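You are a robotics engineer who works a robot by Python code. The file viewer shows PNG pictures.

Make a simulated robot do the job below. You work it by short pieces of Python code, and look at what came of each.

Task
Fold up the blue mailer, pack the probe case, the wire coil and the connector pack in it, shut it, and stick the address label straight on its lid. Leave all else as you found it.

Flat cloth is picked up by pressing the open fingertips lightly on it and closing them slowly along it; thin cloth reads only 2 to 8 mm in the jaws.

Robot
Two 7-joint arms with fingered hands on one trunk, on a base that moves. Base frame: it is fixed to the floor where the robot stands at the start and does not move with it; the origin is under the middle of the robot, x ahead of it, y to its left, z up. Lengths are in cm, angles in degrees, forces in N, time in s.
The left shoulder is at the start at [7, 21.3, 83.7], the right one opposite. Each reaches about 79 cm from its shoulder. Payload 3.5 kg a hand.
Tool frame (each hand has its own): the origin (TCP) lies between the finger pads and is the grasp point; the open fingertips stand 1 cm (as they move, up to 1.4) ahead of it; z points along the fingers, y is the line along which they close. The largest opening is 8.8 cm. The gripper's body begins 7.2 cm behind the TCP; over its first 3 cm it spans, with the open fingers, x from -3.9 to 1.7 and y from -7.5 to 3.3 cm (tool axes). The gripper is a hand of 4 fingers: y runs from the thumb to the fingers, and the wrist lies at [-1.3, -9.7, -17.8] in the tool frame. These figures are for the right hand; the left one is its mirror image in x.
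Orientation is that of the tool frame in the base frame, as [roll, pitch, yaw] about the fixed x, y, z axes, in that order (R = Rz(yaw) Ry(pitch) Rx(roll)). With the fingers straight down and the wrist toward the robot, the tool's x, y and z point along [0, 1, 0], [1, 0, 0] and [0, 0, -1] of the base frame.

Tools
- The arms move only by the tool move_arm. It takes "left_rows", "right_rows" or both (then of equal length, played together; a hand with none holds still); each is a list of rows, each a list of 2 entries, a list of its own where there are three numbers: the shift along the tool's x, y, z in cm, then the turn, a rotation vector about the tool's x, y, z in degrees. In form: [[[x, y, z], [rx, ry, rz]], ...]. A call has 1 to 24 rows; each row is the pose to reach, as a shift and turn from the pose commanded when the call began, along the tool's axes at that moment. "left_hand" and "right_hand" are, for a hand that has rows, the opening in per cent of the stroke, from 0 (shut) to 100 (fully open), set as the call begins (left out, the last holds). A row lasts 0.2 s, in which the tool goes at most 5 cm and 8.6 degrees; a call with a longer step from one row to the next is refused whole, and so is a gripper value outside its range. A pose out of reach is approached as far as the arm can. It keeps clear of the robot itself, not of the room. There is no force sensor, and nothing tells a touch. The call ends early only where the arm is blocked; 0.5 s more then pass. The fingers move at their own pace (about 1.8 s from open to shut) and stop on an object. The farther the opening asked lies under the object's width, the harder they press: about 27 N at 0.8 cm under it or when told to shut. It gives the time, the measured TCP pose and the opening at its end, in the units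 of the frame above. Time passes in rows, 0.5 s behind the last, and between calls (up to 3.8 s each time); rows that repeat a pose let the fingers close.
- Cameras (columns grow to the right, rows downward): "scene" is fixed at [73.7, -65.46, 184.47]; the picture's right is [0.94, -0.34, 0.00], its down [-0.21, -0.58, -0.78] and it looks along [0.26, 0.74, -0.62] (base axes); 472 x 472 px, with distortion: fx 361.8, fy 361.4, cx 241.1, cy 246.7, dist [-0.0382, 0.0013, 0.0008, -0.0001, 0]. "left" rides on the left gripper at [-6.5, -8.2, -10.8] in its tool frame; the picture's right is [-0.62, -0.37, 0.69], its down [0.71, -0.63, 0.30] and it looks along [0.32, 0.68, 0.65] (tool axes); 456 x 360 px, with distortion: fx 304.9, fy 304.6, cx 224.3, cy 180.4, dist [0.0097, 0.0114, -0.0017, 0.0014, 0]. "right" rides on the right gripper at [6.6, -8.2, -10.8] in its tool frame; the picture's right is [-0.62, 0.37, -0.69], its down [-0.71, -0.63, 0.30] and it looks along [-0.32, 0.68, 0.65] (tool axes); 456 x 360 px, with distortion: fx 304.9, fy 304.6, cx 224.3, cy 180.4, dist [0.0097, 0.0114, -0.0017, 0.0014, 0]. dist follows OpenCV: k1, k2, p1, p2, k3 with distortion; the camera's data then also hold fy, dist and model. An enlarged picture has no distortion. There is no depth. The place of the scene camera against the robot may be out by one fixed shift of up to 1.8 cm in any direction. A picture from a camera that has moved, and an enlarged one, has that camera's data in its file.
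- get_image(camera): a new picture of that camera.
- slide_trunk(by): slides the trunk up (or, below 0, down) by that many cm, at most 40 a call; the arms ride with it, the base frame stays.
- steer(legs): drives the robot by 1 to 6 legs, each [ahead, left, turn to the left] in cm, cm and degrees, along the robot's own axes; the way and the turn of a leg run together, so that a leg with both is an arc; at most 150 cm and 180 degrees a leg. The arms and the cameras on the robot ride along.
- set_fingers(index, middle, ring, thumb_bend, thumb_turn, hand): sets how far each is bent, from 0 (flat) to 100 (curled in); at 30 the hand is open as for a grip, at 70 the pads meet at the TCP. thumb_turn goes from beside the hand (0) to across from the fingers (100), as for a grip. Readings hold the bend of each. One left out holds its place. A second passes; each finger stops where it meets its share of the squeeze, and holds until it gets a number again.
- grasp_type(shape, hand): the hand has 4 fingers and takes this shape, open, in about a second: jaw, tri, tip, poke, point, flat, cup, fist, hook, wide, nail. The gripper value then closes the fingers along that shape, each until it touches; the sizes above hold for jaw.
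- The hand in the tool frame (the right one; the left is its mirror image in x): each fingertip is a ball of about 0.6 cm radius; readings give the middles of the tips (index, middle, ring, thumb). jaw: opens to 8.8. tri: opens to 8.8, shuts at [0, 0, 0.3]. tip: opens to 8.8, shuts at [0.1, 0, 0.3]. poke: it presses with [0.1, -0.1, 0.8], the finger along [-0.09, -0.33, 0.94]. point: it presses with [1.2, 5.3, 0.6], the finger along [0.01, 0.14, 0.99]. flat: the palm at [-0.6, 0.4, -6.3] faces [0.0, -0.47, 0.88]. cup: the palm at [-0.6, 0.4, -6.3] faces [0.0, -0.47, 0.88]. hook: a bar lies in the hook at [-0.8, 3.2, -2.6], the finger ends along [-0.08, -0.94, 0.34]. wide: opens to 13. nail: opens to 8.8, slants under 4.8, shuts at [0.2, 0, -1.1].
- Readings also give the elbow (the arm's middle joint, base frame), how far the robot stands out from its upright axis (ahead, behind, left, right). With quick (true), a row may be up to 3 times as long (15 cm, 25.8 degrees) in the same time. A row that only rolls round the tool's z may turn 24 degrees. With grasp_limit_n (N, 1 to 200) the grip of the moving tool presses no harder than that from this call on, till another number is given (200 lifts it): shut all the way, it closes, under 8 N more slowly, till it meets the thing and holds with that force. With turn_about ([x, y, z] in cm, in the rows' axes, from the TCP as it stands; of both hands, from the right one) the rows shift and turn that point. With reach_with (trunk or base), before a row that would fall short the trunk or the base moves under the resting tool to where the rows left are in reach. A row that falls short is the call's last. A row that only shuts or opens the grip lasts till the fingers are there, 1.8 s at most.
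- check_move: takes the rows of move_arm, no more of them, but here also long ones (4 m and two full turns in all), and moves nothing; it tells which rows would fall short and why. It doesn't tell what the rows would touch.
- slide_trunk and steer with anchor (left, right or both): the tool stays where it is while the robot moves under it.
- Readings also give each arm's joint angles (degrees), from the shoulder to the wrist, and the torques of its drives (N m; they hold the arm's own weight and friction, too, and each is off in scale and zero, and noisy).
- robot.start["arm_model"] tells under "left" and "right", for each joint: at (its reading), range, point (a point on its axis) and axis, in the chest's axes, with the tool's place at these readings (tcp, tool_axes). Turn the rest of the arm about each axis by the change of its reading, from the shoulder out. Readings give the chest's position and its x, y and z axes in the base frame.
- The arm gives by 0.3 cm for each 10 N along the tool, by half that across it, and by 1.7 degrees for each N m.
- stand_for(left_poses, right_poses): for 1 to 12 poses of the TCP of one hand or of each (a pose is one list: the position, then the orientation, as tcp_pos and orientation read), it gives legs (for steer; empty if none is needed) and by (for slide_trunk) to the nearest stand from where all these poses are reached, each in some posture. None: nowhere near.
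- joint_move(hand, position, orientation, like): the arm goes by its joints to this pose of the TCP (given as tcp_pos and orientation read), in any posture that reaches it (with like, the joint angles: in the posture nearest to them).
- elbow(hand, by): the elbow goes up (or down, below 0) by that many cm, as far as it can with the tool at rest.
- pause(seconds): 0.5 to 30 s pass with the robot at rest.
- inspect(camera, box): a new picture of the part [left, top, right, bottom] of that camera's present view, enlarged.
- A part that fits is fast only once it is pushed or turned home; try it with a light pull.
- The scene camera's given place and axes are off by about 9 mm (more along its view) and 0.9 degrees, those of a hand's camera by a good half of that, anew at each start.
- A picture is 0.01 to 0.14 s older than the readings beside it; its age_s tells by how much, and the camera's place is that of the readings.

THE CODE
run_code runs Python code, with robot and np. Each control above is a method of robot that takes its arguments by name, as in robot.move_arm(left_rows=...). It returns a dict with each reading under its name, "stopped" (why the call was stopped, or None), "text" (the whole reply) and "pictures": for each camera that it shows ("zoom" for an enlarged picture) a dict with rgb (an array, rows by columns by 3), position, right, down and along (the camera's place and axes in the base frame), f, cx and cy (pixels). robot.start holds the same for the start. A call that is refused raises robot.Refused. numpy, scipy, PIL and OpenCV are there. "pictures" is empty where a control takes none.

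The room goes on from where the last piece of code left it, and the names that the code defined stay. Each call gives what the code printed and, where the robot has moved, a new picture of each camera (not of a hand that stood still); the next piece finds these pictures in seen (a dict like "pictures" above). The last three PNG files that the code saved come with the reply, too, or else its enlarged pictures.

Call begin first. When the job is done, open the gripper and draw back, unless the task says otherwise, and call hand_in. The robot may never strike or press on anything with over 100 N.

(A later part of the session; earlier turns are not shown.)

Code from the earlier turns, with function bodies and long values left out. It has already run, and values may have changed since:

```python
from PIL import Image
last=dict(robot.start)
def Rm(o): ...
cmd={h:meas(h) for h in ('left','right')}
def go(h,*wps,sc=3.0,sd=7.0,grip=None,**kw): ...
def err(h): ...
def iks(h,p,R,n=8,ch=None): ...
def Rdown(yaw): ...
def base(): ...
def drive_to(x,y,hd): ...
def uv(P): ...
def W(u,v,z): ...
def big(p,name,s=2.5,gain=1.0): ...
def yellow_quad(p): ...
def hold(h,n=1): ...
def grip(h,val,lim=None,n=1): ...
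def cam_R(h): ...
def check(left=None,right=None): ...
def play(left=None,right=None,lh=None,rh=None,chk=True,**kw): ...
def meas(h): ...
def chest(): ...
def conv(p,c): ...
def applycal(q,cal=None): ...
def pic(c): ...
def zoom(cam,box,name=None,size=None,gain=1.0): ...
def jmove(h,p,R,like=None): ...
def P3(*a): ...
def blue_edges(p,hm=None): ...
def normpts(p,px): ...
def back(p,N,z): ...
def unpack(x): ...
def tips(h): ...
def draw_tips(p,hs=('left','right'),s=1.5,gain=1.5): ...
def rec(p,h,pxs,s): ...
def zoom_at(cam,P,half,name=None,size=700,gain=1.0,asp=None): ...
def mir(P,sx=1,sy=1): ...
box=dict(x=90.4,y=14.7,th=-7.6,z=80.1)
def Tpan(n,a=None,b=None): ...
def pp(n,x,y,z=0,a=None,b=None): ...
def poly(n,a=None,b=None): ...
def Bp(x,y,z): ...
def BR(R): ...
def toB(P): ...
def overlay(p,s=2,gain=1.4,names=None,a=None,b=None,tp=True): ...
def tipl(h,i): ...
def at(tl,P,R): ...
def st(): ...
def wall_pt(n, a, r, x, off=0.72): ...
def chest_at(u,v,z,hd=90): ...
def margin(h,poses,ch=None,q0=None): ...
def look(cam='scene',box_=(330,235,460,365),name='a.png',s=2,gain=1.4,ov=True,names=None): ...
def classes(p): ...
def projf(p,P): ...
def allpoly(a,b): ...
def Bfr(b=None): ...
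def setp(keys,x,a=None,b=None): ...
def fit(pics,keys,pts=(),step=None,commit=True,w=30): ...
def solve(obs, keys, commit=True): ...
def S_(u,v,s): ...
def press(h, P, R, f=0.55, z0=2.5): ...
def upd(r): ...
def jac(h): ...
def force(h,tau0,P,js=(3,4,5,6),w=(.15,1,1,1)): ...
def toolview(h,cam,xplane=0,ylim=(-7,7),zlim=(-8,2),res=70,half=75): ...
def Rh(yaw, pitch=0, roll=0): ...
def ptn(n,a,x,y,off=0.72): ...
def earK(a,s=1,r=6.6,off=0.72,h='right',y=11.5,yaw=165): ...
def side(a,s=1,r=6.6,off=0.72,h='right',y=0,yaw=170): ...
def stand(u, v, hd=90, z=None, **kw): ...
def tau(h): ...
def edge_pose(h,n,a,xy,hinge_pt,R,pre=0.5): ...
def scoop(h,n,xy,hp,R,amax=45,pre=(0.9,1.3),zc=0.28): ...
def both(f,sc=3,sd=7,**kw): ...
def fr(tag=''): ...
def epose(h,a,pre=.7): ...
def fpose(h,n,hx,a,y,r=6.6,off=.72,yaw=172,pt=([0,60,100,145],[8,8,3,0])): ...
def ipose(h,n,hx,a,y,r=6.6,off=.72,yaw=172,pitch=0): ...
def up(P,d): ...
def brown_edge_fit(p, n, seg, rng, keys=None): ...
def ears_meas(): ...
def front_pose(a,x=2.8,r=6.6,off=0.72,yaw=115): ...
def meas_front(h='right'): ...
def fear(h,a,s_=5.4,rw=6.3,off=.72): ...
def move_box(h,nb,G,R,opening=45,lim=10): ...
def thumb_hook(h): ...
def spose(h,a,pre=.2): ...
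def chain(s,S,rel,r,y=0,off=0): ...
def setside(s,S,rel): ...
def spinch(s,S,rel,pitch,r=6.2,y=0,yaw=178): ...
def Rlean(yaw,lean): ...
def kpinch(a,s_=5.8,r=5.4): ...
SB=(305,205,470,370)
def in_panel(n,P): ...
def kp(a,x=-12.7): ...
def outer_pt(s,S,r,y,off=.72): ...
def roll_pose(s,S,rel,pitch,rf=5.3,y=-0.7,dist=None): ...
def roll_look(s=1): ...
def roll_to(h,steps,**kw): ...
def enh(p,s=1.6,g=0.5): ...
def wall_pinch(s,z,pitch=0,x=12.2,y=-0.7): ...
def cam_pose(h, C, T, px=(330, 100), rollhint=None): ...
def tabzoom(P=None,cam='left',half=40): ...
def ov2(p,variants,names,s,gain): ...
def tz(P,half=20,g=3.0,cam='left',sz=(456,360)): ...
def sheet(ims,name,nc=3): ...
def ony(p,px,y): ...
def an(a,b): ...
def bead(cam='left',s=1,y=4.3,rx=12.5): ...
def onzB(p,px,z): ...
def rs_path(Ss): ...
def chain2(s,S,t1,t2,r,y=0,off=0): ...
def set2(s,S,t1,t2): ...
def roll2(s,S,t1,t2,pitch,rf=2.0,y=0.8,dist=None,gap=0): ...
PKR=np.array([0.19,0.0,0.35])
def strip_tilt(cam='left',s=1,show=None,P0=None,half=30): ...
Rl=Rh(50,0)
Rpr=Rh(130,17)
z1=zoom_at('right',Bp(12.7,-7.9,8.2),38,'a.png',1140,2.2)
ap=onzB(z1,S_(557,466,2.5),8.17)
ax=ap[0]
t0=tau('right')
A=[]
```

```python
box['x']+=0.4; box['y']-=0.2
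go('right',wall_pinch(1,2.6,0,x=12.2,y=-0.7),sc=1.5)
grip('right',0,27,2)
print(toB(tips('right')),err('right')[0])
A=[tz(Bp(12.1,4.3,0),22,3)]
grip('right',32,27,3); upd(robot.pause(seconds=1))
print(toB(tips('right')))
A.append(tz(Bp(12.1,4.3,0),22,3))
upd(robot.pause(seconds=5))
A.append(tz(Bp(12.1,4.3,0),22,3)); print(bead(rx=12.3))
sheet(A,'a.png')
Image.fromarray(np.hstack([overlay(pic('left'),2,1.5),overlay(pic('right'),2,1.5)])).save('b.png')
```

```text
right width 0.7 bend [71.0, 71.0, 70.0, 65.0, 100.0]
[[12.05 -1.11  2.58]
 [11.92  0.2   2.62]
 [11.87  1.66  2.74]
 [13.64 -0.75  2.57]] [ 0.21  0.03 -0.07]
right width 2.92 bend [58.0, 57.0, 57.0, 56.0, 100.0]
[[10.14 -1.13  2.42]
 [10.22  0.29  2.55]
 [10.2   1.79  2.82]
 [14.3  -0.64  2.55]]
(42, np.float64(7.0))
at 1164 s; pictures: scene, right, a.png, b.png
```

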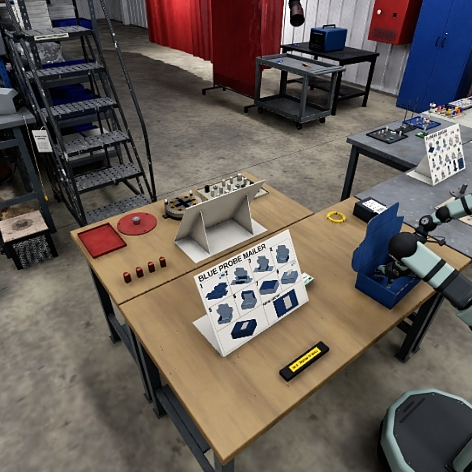

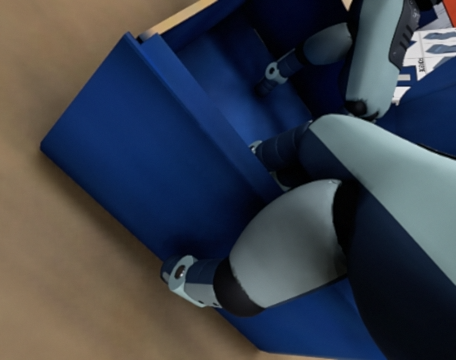

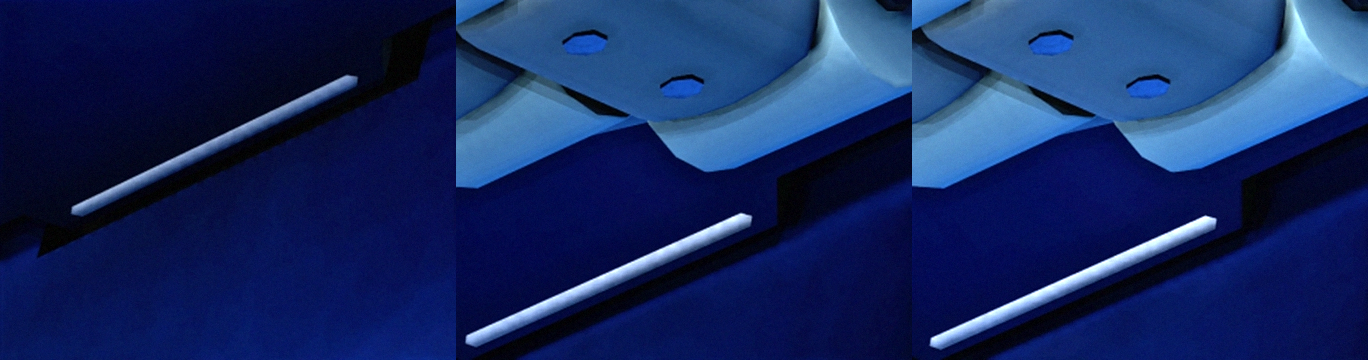

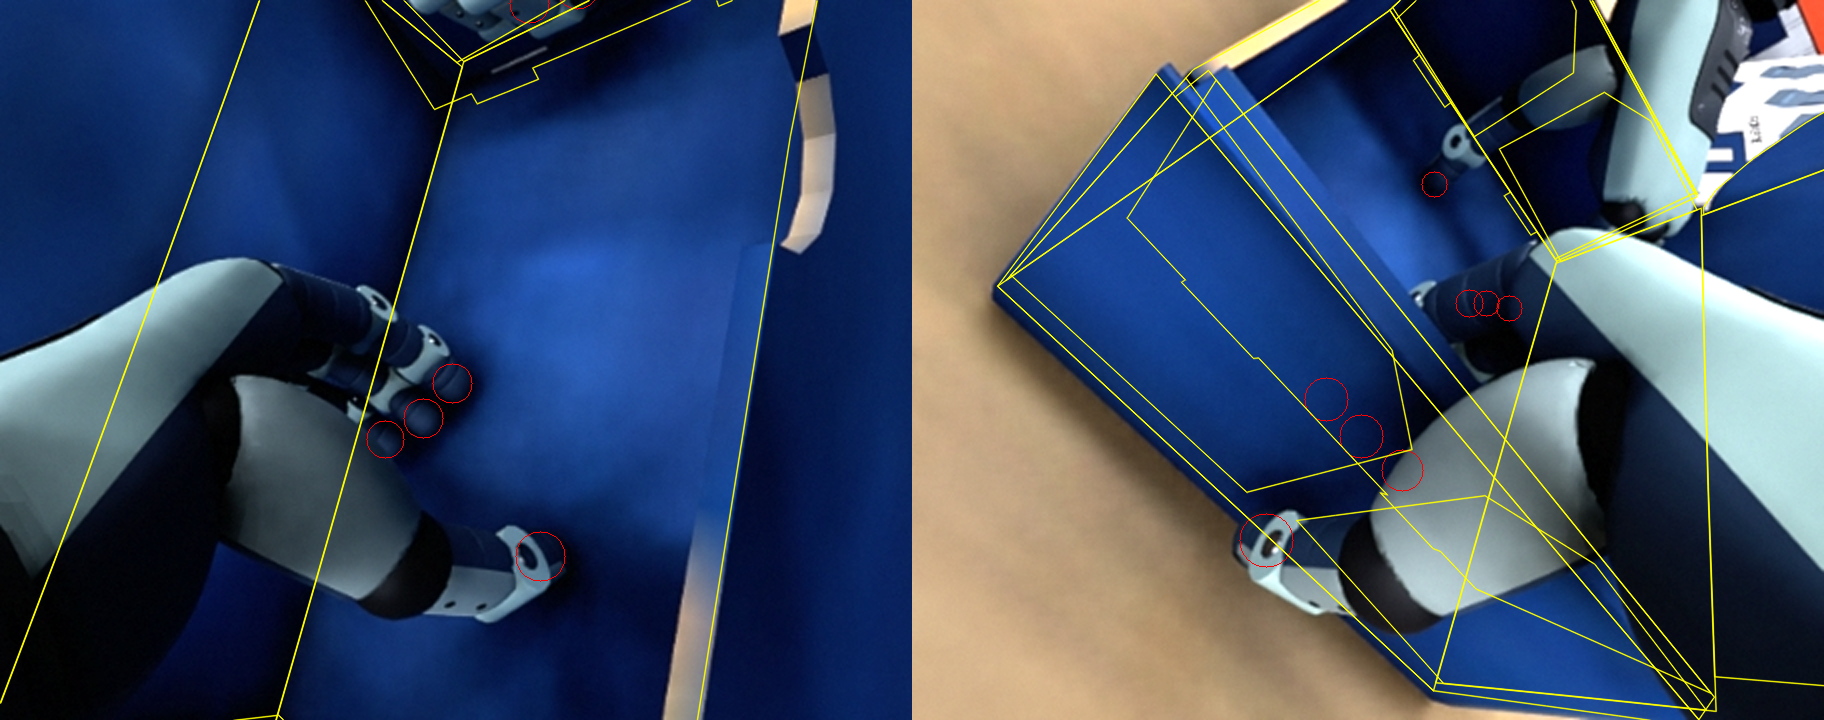

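```python
box['x']+=0.25
go('left',(Bp(-3,0.5,3),Rl),(Bp(-2,-1,13),Rl),sc=2)
upd(robot.set_fingers(index=70,middle=92,ring=95,thumb_bend=30,hand='left')); upd(robot.pause(seconds=1))
upd(robot.grasp_type(shape='poke',hand='left')); upd(robot.pause(seconds=2))
print(last['left_fingertips'],last['left_bend']); PK=tipl('left',0)
go('right',wall_pinch(1,2.6,0,x=12.4,y=1.0),sc=.6)
grip('right',0,8,2); print(toB(tips('right')))
Rp=Rh(50,17)
go('left',at(PK,Bp(7,-7,12.5),Rp),at(PK,Bp(12.1,-6.4,9.9),Rp),sc=2)
A=[]; print(strip_tilt('left',1,A),toB(tips('left'))[0])
z1=zoom_at('left',Bp(12.5,-7.9,8.2),38,'a.png',1140,2.2)
Image.fromarray(np.hstack([overlay(pic('left'),2,1.5),overlay(pic('right'),2,1.5)])).save('b.png')
```

```text
[[-0.22, -0.03, 0.19], [0.78, -0.28, -3.96], [2.14, -0.54, -4.58], [-0.48, -0.29, -3.44]] [72.0, 93.0, 95.0, 100.0, 100.0]
right width 0.47 bend [68.0, 70.0, 71.0, 63.0, 100.0]
[[11.97  0.52  2.48]
 [11.85  1.92  2.57]
 [12.12  3.38  2.79]
 [13.84  1.06  2.61]]
(24.2, 63, array([12.38,  7.94])) [12.34 -6.33  9.63]
at 1178 s; pictures: scene, right, left, a.png, b.png
```

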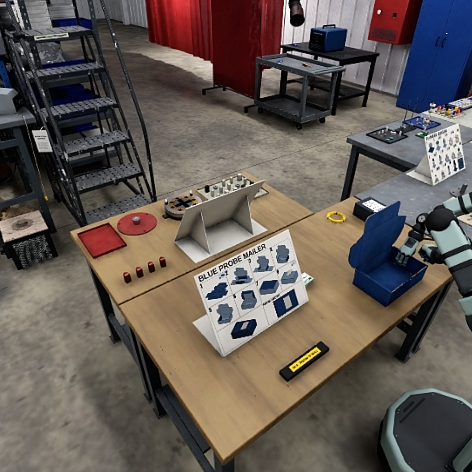

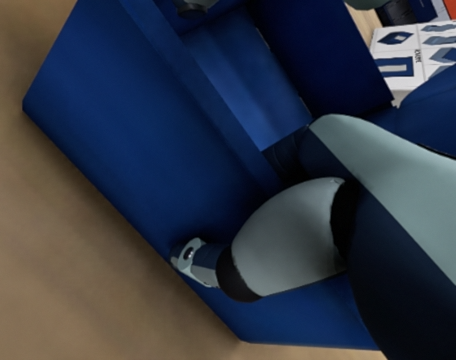

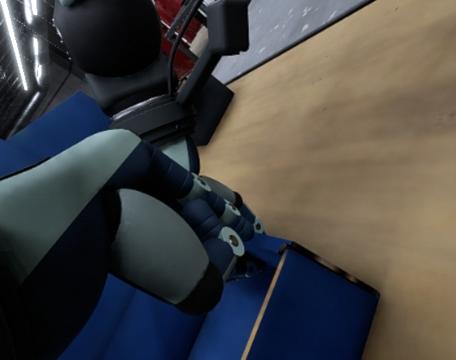

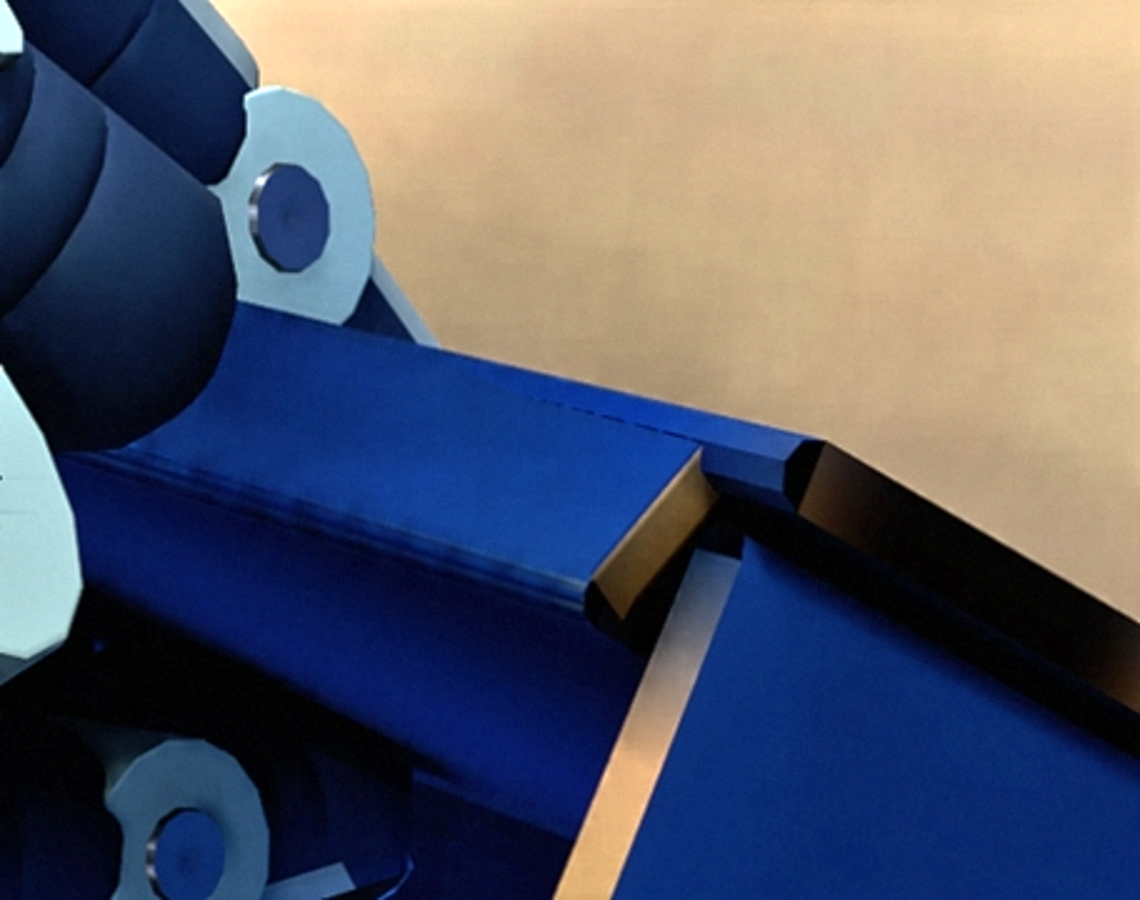

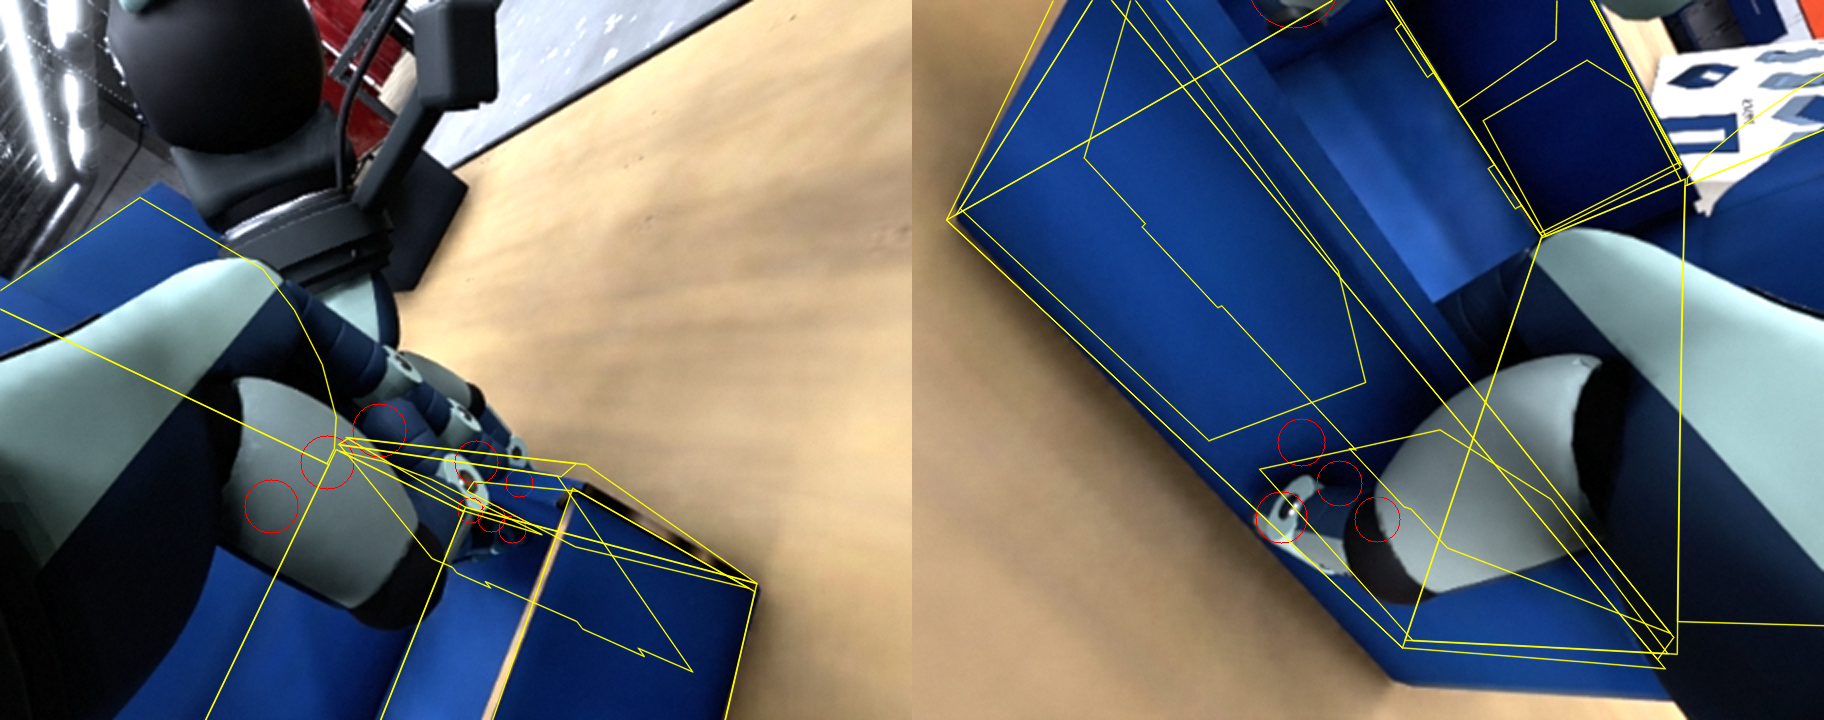

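```python
upd(robot.set_fingers(index=67,middle=68,ring=68,thumb_bend=61,hand='right'))
A=[]; print(toB(tips('right')),strip_tilt('left',1,A))
z1=zoom_at('left',Bp(12.5,-7.9,8.2),38,'a.png',1140,2.2)
z3=zoom_at('scene',Bp(12.2,0,3),22,'c.png',900,2.5)
```

```text
[[11.75  0.6   2.6 ]
 [11.95  2.1   2.51]
 [12.03  3.44  2.79]
 [14.37  1.24  2.7 ]] (24.2, 62, array([12.46,  7.88]))
at 1179 s; pictures: scene, right, a.png, c.png
```

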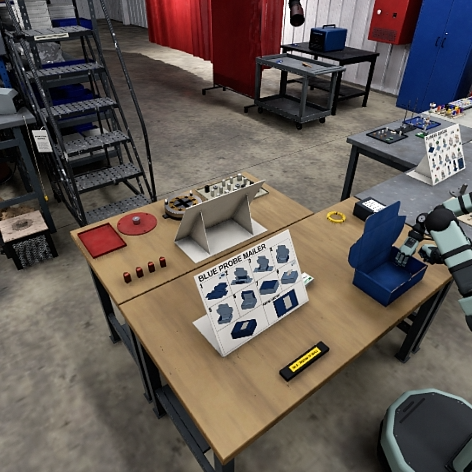

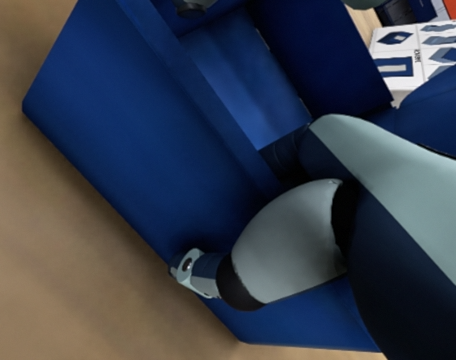

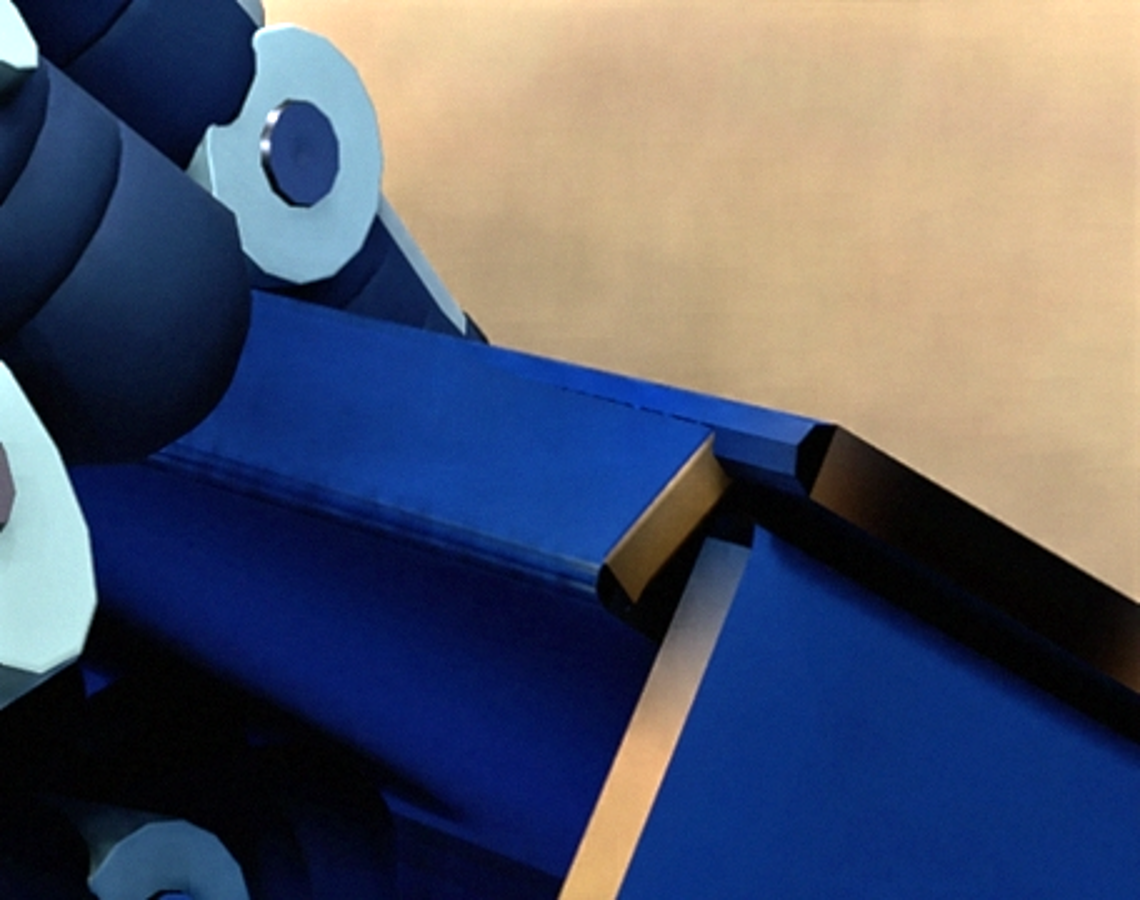

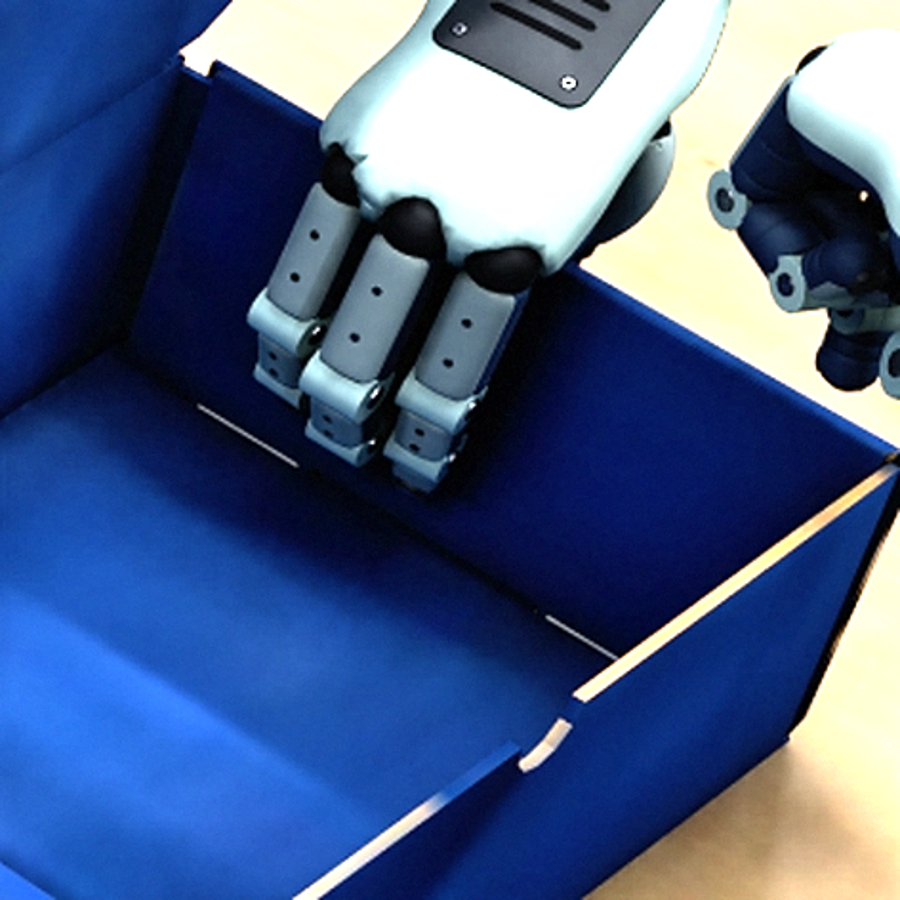

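```python
ap=onzB(z1,S_(620,580,2.5),8.08); print('apex',ap,'c1',onzB(z1,S_(824,462,2.5),7.83),'F',onzB(z1,S_(728,543,2.5),7.85))
ax=ap[0]+0.05
upd(robot.set_fingers(index=67.6,middle=68.6,ring=68.6,hand='right'))
PK=np.array([-0.2,0.0,0.25])
go('left',at(PK,Bp(ax-.1,-6.4,9.4),Rp),sc=.5); t0=tau('left'); A=[]; print(toB(tips('left'))[0])
for x,z in ((-.1,8.6),(-.12,8.15),(-.15,7.7),(-.2,7.3),(-.25,6.95)):
    go('left',at(PK,Bp(ax+x,-6.4,z),Rp),sc=.5)
    T=toB(tips('left')); F=force('left',t0,tips('left')[0])[0]
    print(z,'tip',T[0],'err',err('left')[0],'F',F,last['left_bend'][0],'tilt',strip_tilt('left',1,A))
    if abs(T[0][0]-ax)>.6 or err('left')[0][2]>1.7: break
sheet(A,'a.png')
z3=zoom_at('scene',Bp(12.2,0,3),22,'c.png',900,2.5)
```

```text
apex [12.14 -8.18  8.08] c1 [12.71 -8.64  7.83] F [12.39 -8.35  7.85]
[12.1  -6.3   9.22]
8.6 tip [12.01 -6.38  8.9 ] err [-0.07  0.06  0.25] F [ 0.72 -0.83  4.11] 71.0 tilt (22.9, 60, array([12.35,  8.02]))
8.15 tip [12.02 -6.36  8.87] err [-0.04  0.08  0.67] F [ 1.08 -1.66 11.66] 71.0 tilt (21.8, 61, array([12.54,  8.02]))
7.7 tip [12.02 -6.26  8.66] err [0.15 0.28 0.98] F [ 3.77  0.94 17.92] 72.0 tilt (22.0, 63, array([12.51,  8.01]))
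7.3 tip [12.12 -6.34  8.76] err [0.24 0.44 1.45] F [ 3.46  3.07 25.24] 72.0 tilt (21.8, 63, array([12.39,  8.  ]))
6.95 tip [12.2  -6.2   8.73] err [0.35 0.37 1.7 ] F [ 6.54  2.24 28.33] 72.0 tilt (21.7, 65, array([12.49,  8.06]))
at 1185 s; pictures: scene, left, a.png, c.png
```

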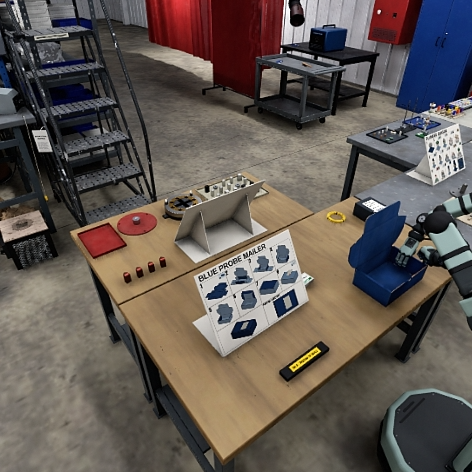

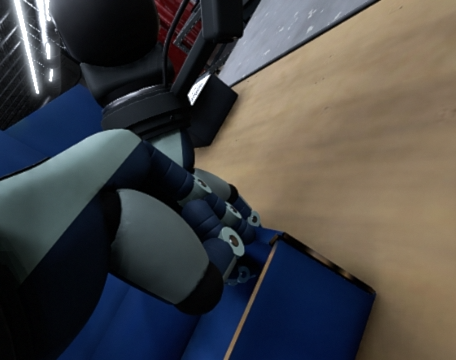

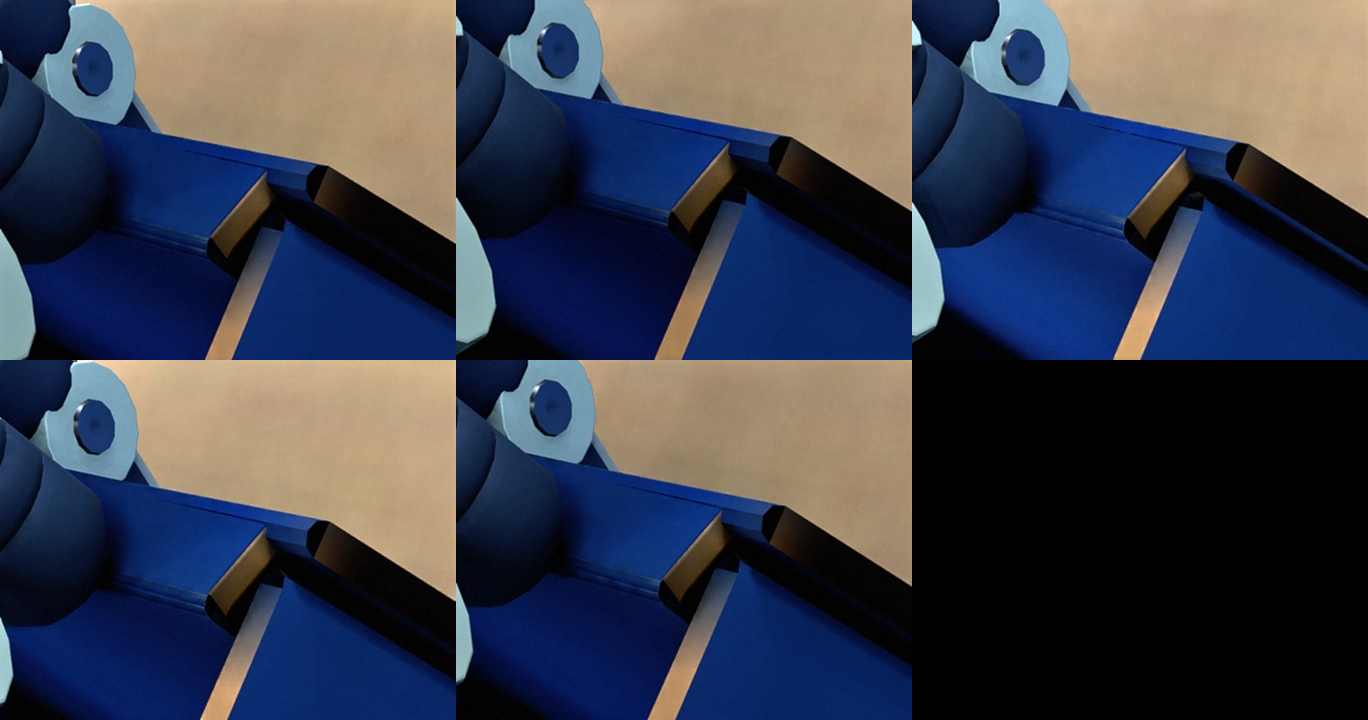

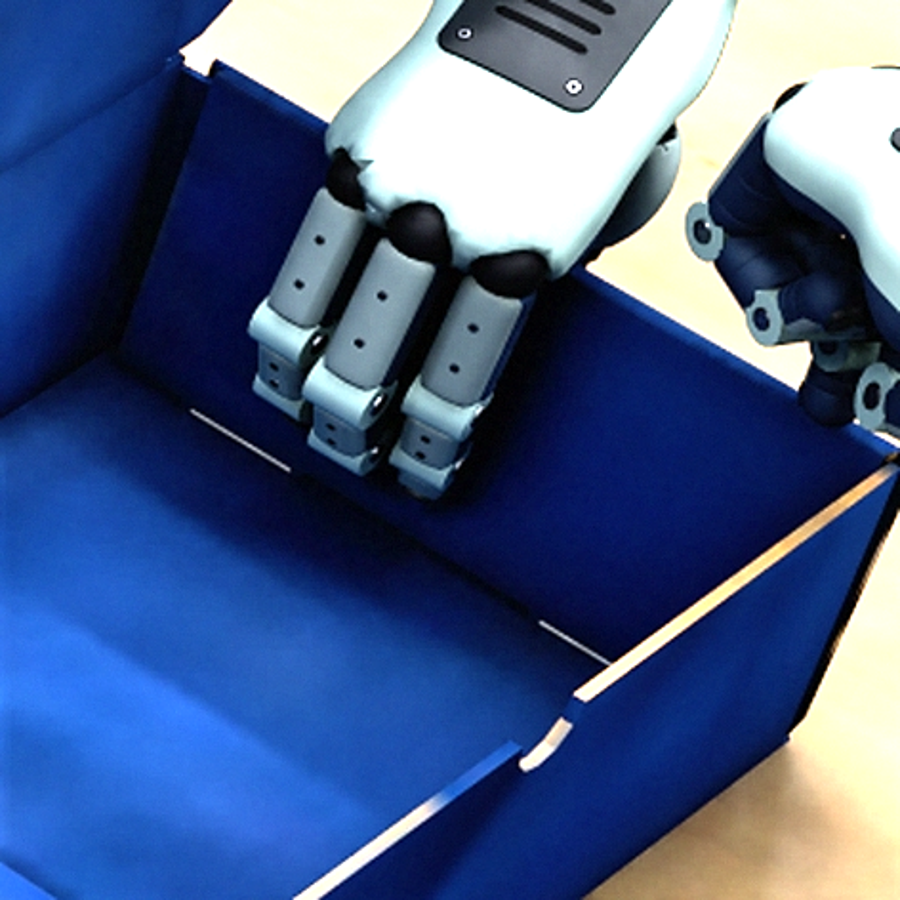

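```python
go('left',at(PK,Bp(ax-.1,-6.4,8.55),Rp),sc=.5)
grip('right',0,8,2)
A=[]; print(strip_tilt('left',1,A),toB(tips('right')))
B=[tz(Bp(12.2,0,1),16,2.5,'scene',(456,456))]
upd(robot.set_fingers(thumb_bend=last['right_bend'][3]-1.5,hand='right'))
for x,z in ((-.1,8.15),(-.1,7.7),(-.1,7.3)):
    go('left',at(PK,Bp(ax+x,-6.4,z),Rp),sc=.5)
    T=toB(tips('left')); F=force('left',t0,tips('left')[0])[0]
    print(z,'tip',T[0],'err',err('left')[0],'F',F,last['left_bend'][0],'tilt',strip_tilt('left',1,A))
    if abs(T[0][0]-ax)>.6 or err('left')[0][2]>1.7: break
B.append(tz(Bp(12.2,0,1),16,2.5,'scene',(456,456)))
sheet(A,'a.png',4); sheet(B,'c.png',2)
```

```text
right width 0.74 bend [71.0, 71.0, 71.0, 63.0, 100.0]
(22.4, 66, array([12.19,  7.75])) [[11.89  0.44  2.61]
 [11.98  1.89  2.53]
 [12.12  3.28  2.81]
 [13.72  1.01  2.64]]
8.15 tip [11.77 -6.84  8.79] err [0.04 0.21 0.51] F [-0.3  -0.22 10.5 ] 74.0 tilt (16.7, 72, array([12.29,  7.84]))
7.7 tip [11.88 -6.98  8.74] err [0.25 0.23 0.93] F [-0.28  2.03 16.68] 75.0 tilt (12.8, 74, array([12.1 ,  7.87]))
7.3 tip [11.78 -6.87  8.72] err [0.15 0.45 1.16] F [ 1.19  3.02 22.89] 76.0 tilt (10.4, 78, array([12.17,  7.88]))
at 1192 s; pictures: scene, right, a.png, c.png
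```

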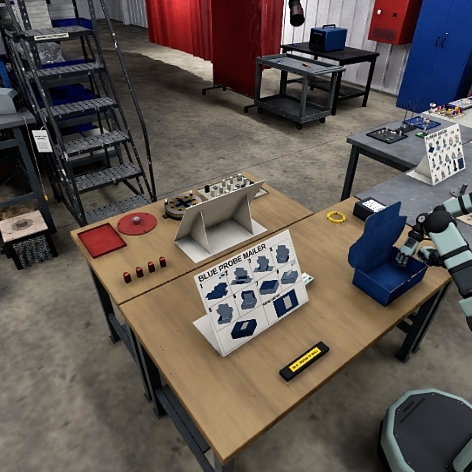

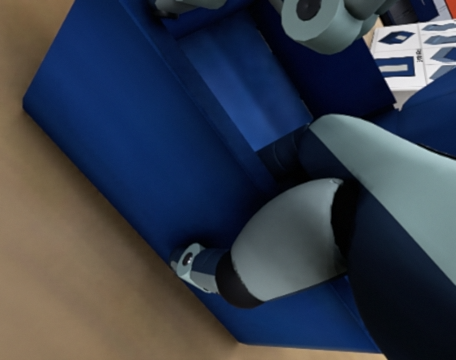

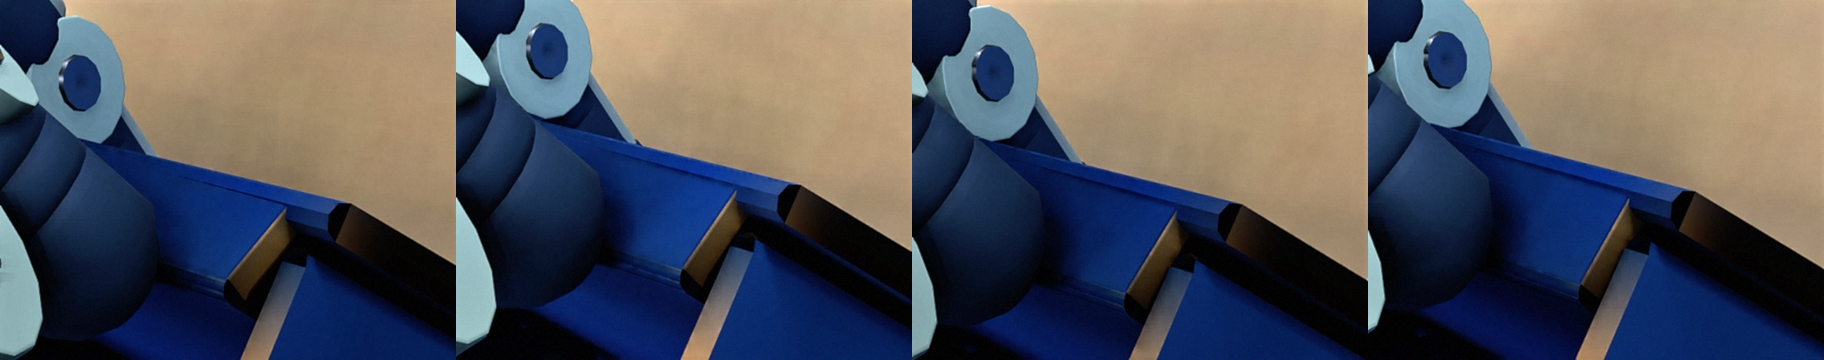

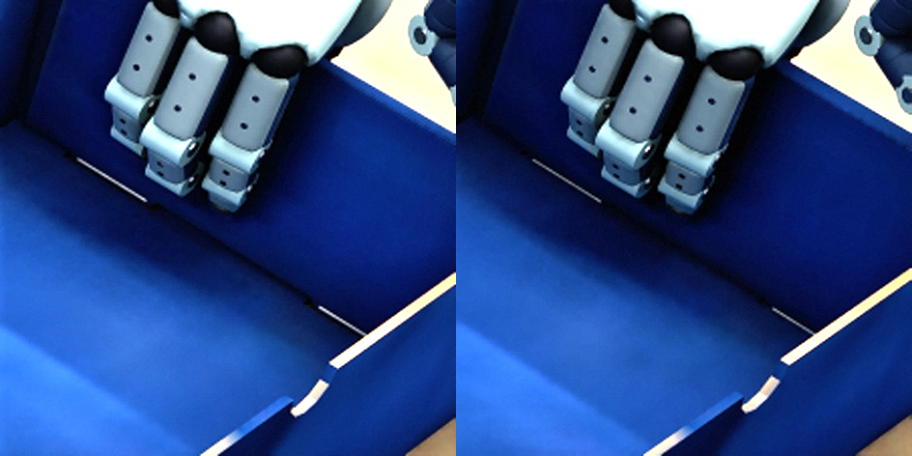

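```python
A=[]
for x,z in ((0.05,6.95),(0.15,6.65)):
    go('left',at(PK,Bp(ax+x,-6.2,z),Rp),sc=.5)
    T=toB(tips('left')); F=force('left',t0,tips('left')[0])[0]
    print(z,'tip',T[0],'err',err('left')[0],'F',F,last['left_bend'][0],'tilt',strip_tilt('left',1,A))
    if abs(T[0][0]-ax)>.55 or err('left')[0][2]>1.7: break
upd(robot.pause(seconds=5)); print(strip_tilt('left',1,A),toB(tips('left'))[0])
sheet(A,'a.png',3); sheet([tz(Bp(12.2,0,1),16,2.5,'scene',(700,700))],'c.png',1)
```

```text
6.95 tip [11.81 -6.95  8.57] err [0.2  0.41 1.5 ] F [ 1.61  2.79 25.66] 76.0 tilt (8.5, 81, array([12.17,  7.69]))
6.65 tip [11.92 -6.74  8.64] err [0.14 0.6  1.72] F [ 1.13  4.37 30.83] 77.0 tilt (7.9, 83, array([12.28,  7.57]))
(6.9, 82, array([12.26,  7.8 ])) [11.92 -6.92  8.66]
at 1199 s; pictures: scene, a.png, c.png
```

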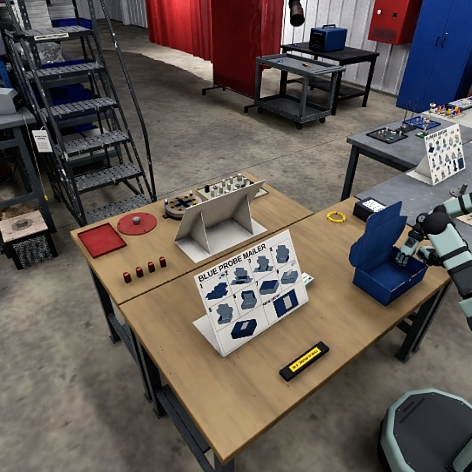

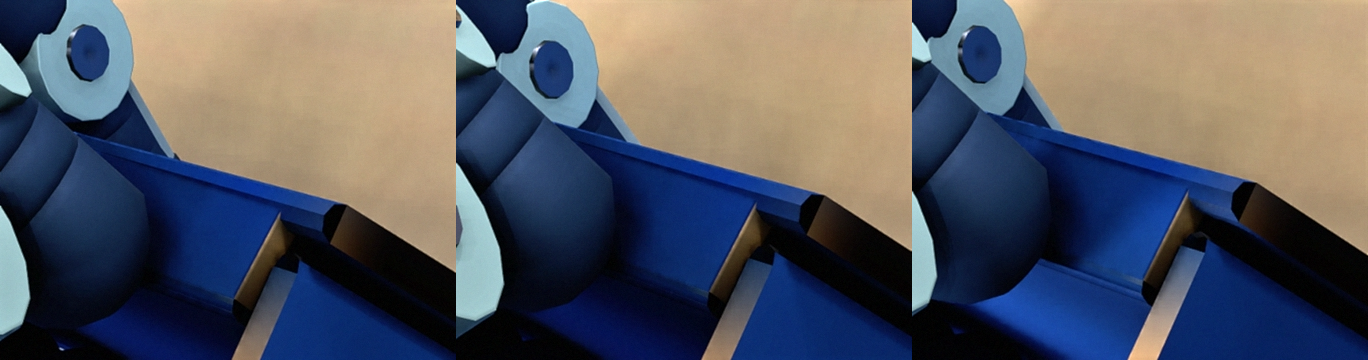

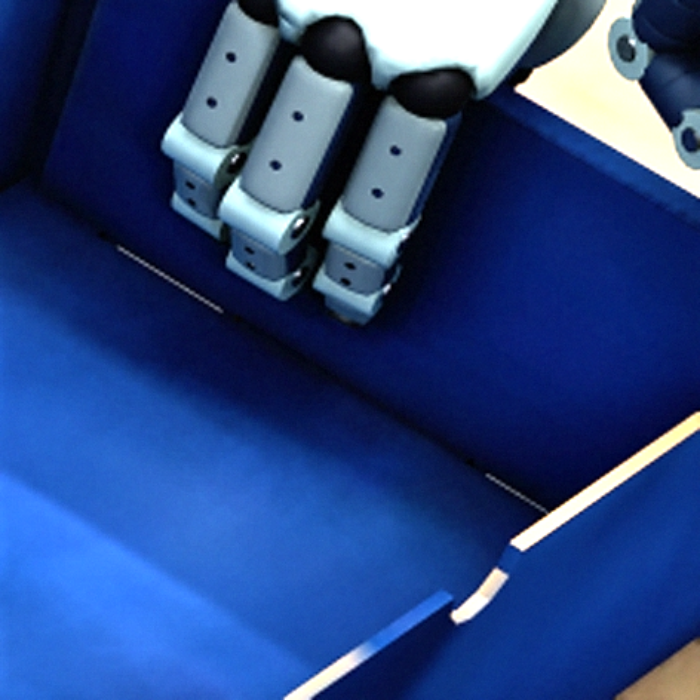

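```python
upd(robot.pause(seconds=8)); A=[]; print(strip_tilt('left',1,A),toB(tips('left'))[0])
go('left',at(PK,Bp(ax,-6.4,8.3),Rp),at(PK,Bp(ax,-6.4,9.8),Rp),sc=.6)
print(strip_tilt('left',1,A))
grip('right',42,8,3); upd(robot.pause(seconds=3))
print(strip_tilt('left',1,A))
sheet(A,'a.png',3); sheet([tz(Bp(12.2,0,1),20,2.5,'scene',(700,700))],'c.png',1)
```

```text
(6.3, 83, array([12.25,  7.81])) [11.93 -6.89  8.63]
(5.8, 75, array([12.49,  8.07]))
right width 3.53 bend [53.0, 53.0, 54.0, 54.0, 100.0]
(5.7, 77, array([12.46,  8.07]))
at 1214 s; pictures: scene, right, left, a.png, c.png
```

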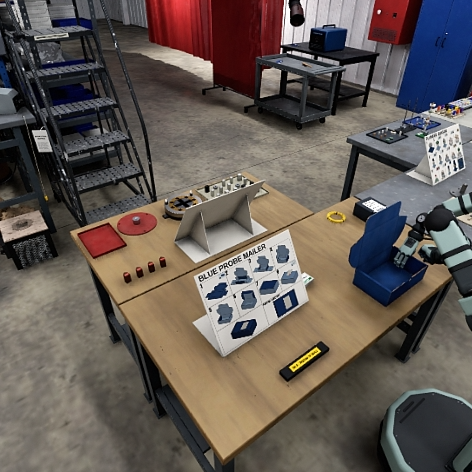

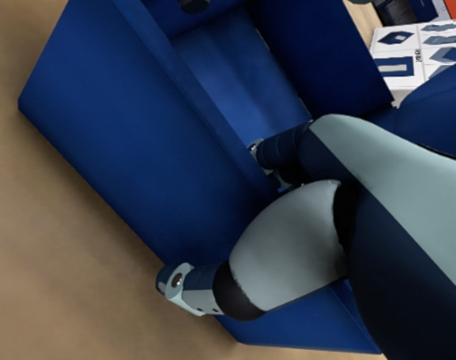

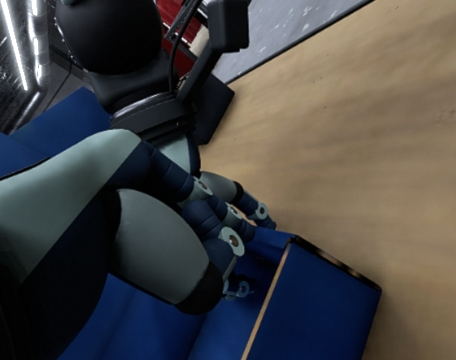

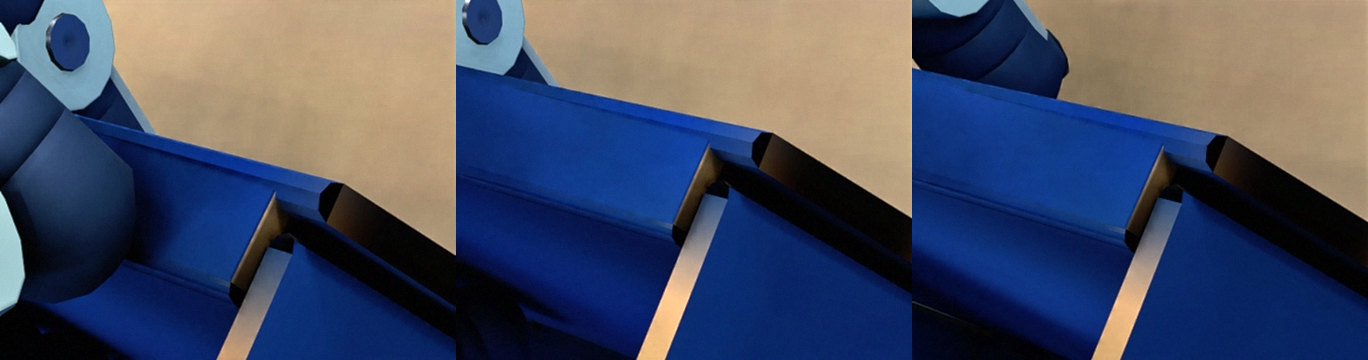

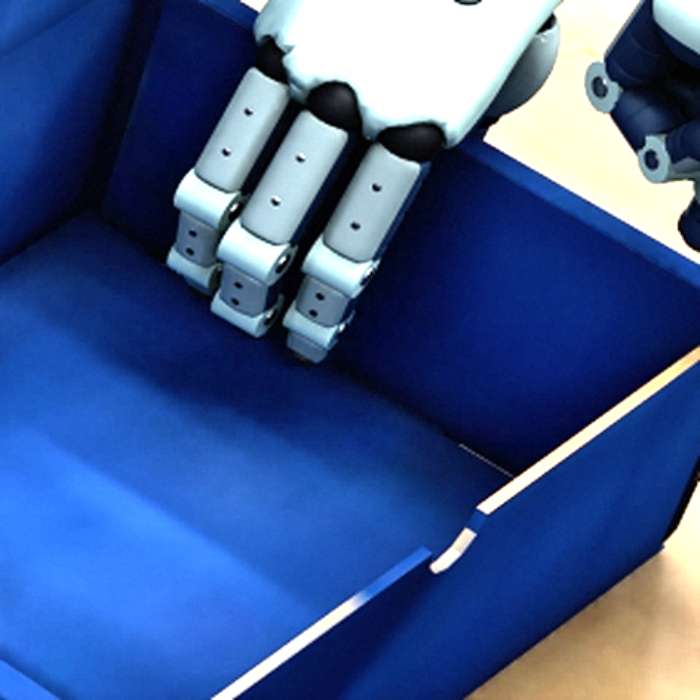

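```python
set2(1,90,84,95)
go('left',at(PK,Bp(9,-6,13),Rp),at(PK,Bp(0,-2,15),Rh(30,10)),(Bp(-26,0,15),Rh(10,15)))
p,R=cmd['right']; go('right',(p+P3(0,0,10),R),sc=2)
go('right',(Bp(6,-2,14),Rh(140,10)))
upd(robot.set_fingers(index=70,middle=92,ring=95,thumb_bend=30,hand='right')); upd(robot.pause(seconds=1))
upd(robot.grasp_type(shape='poke',hand='right')); upd(robot.pause(seconds=2))
print(last['right_fingertips'],last['right_bend']); PKR=tipl('right',0)
ps=zoom('scene',SB,'a.png',1000,1.3); pl=pic('left'); pr=pic('right')
Image.fromarray(np.hstack([overlay(pl,2,1.5),overlay(pr,2,1.5)])).save('b.png')
```

```text
[[0.2, 0.11, 0.33], [-0.7, -0.27, -3.8], [-2.04, -0.59, -4.73], [0.49, -0.3, -3.41]] [71.0, 93.0, 95.0, 100.0, 100.0]
at 1227 s; pictures: scene, right, left, a.png, b.png
```

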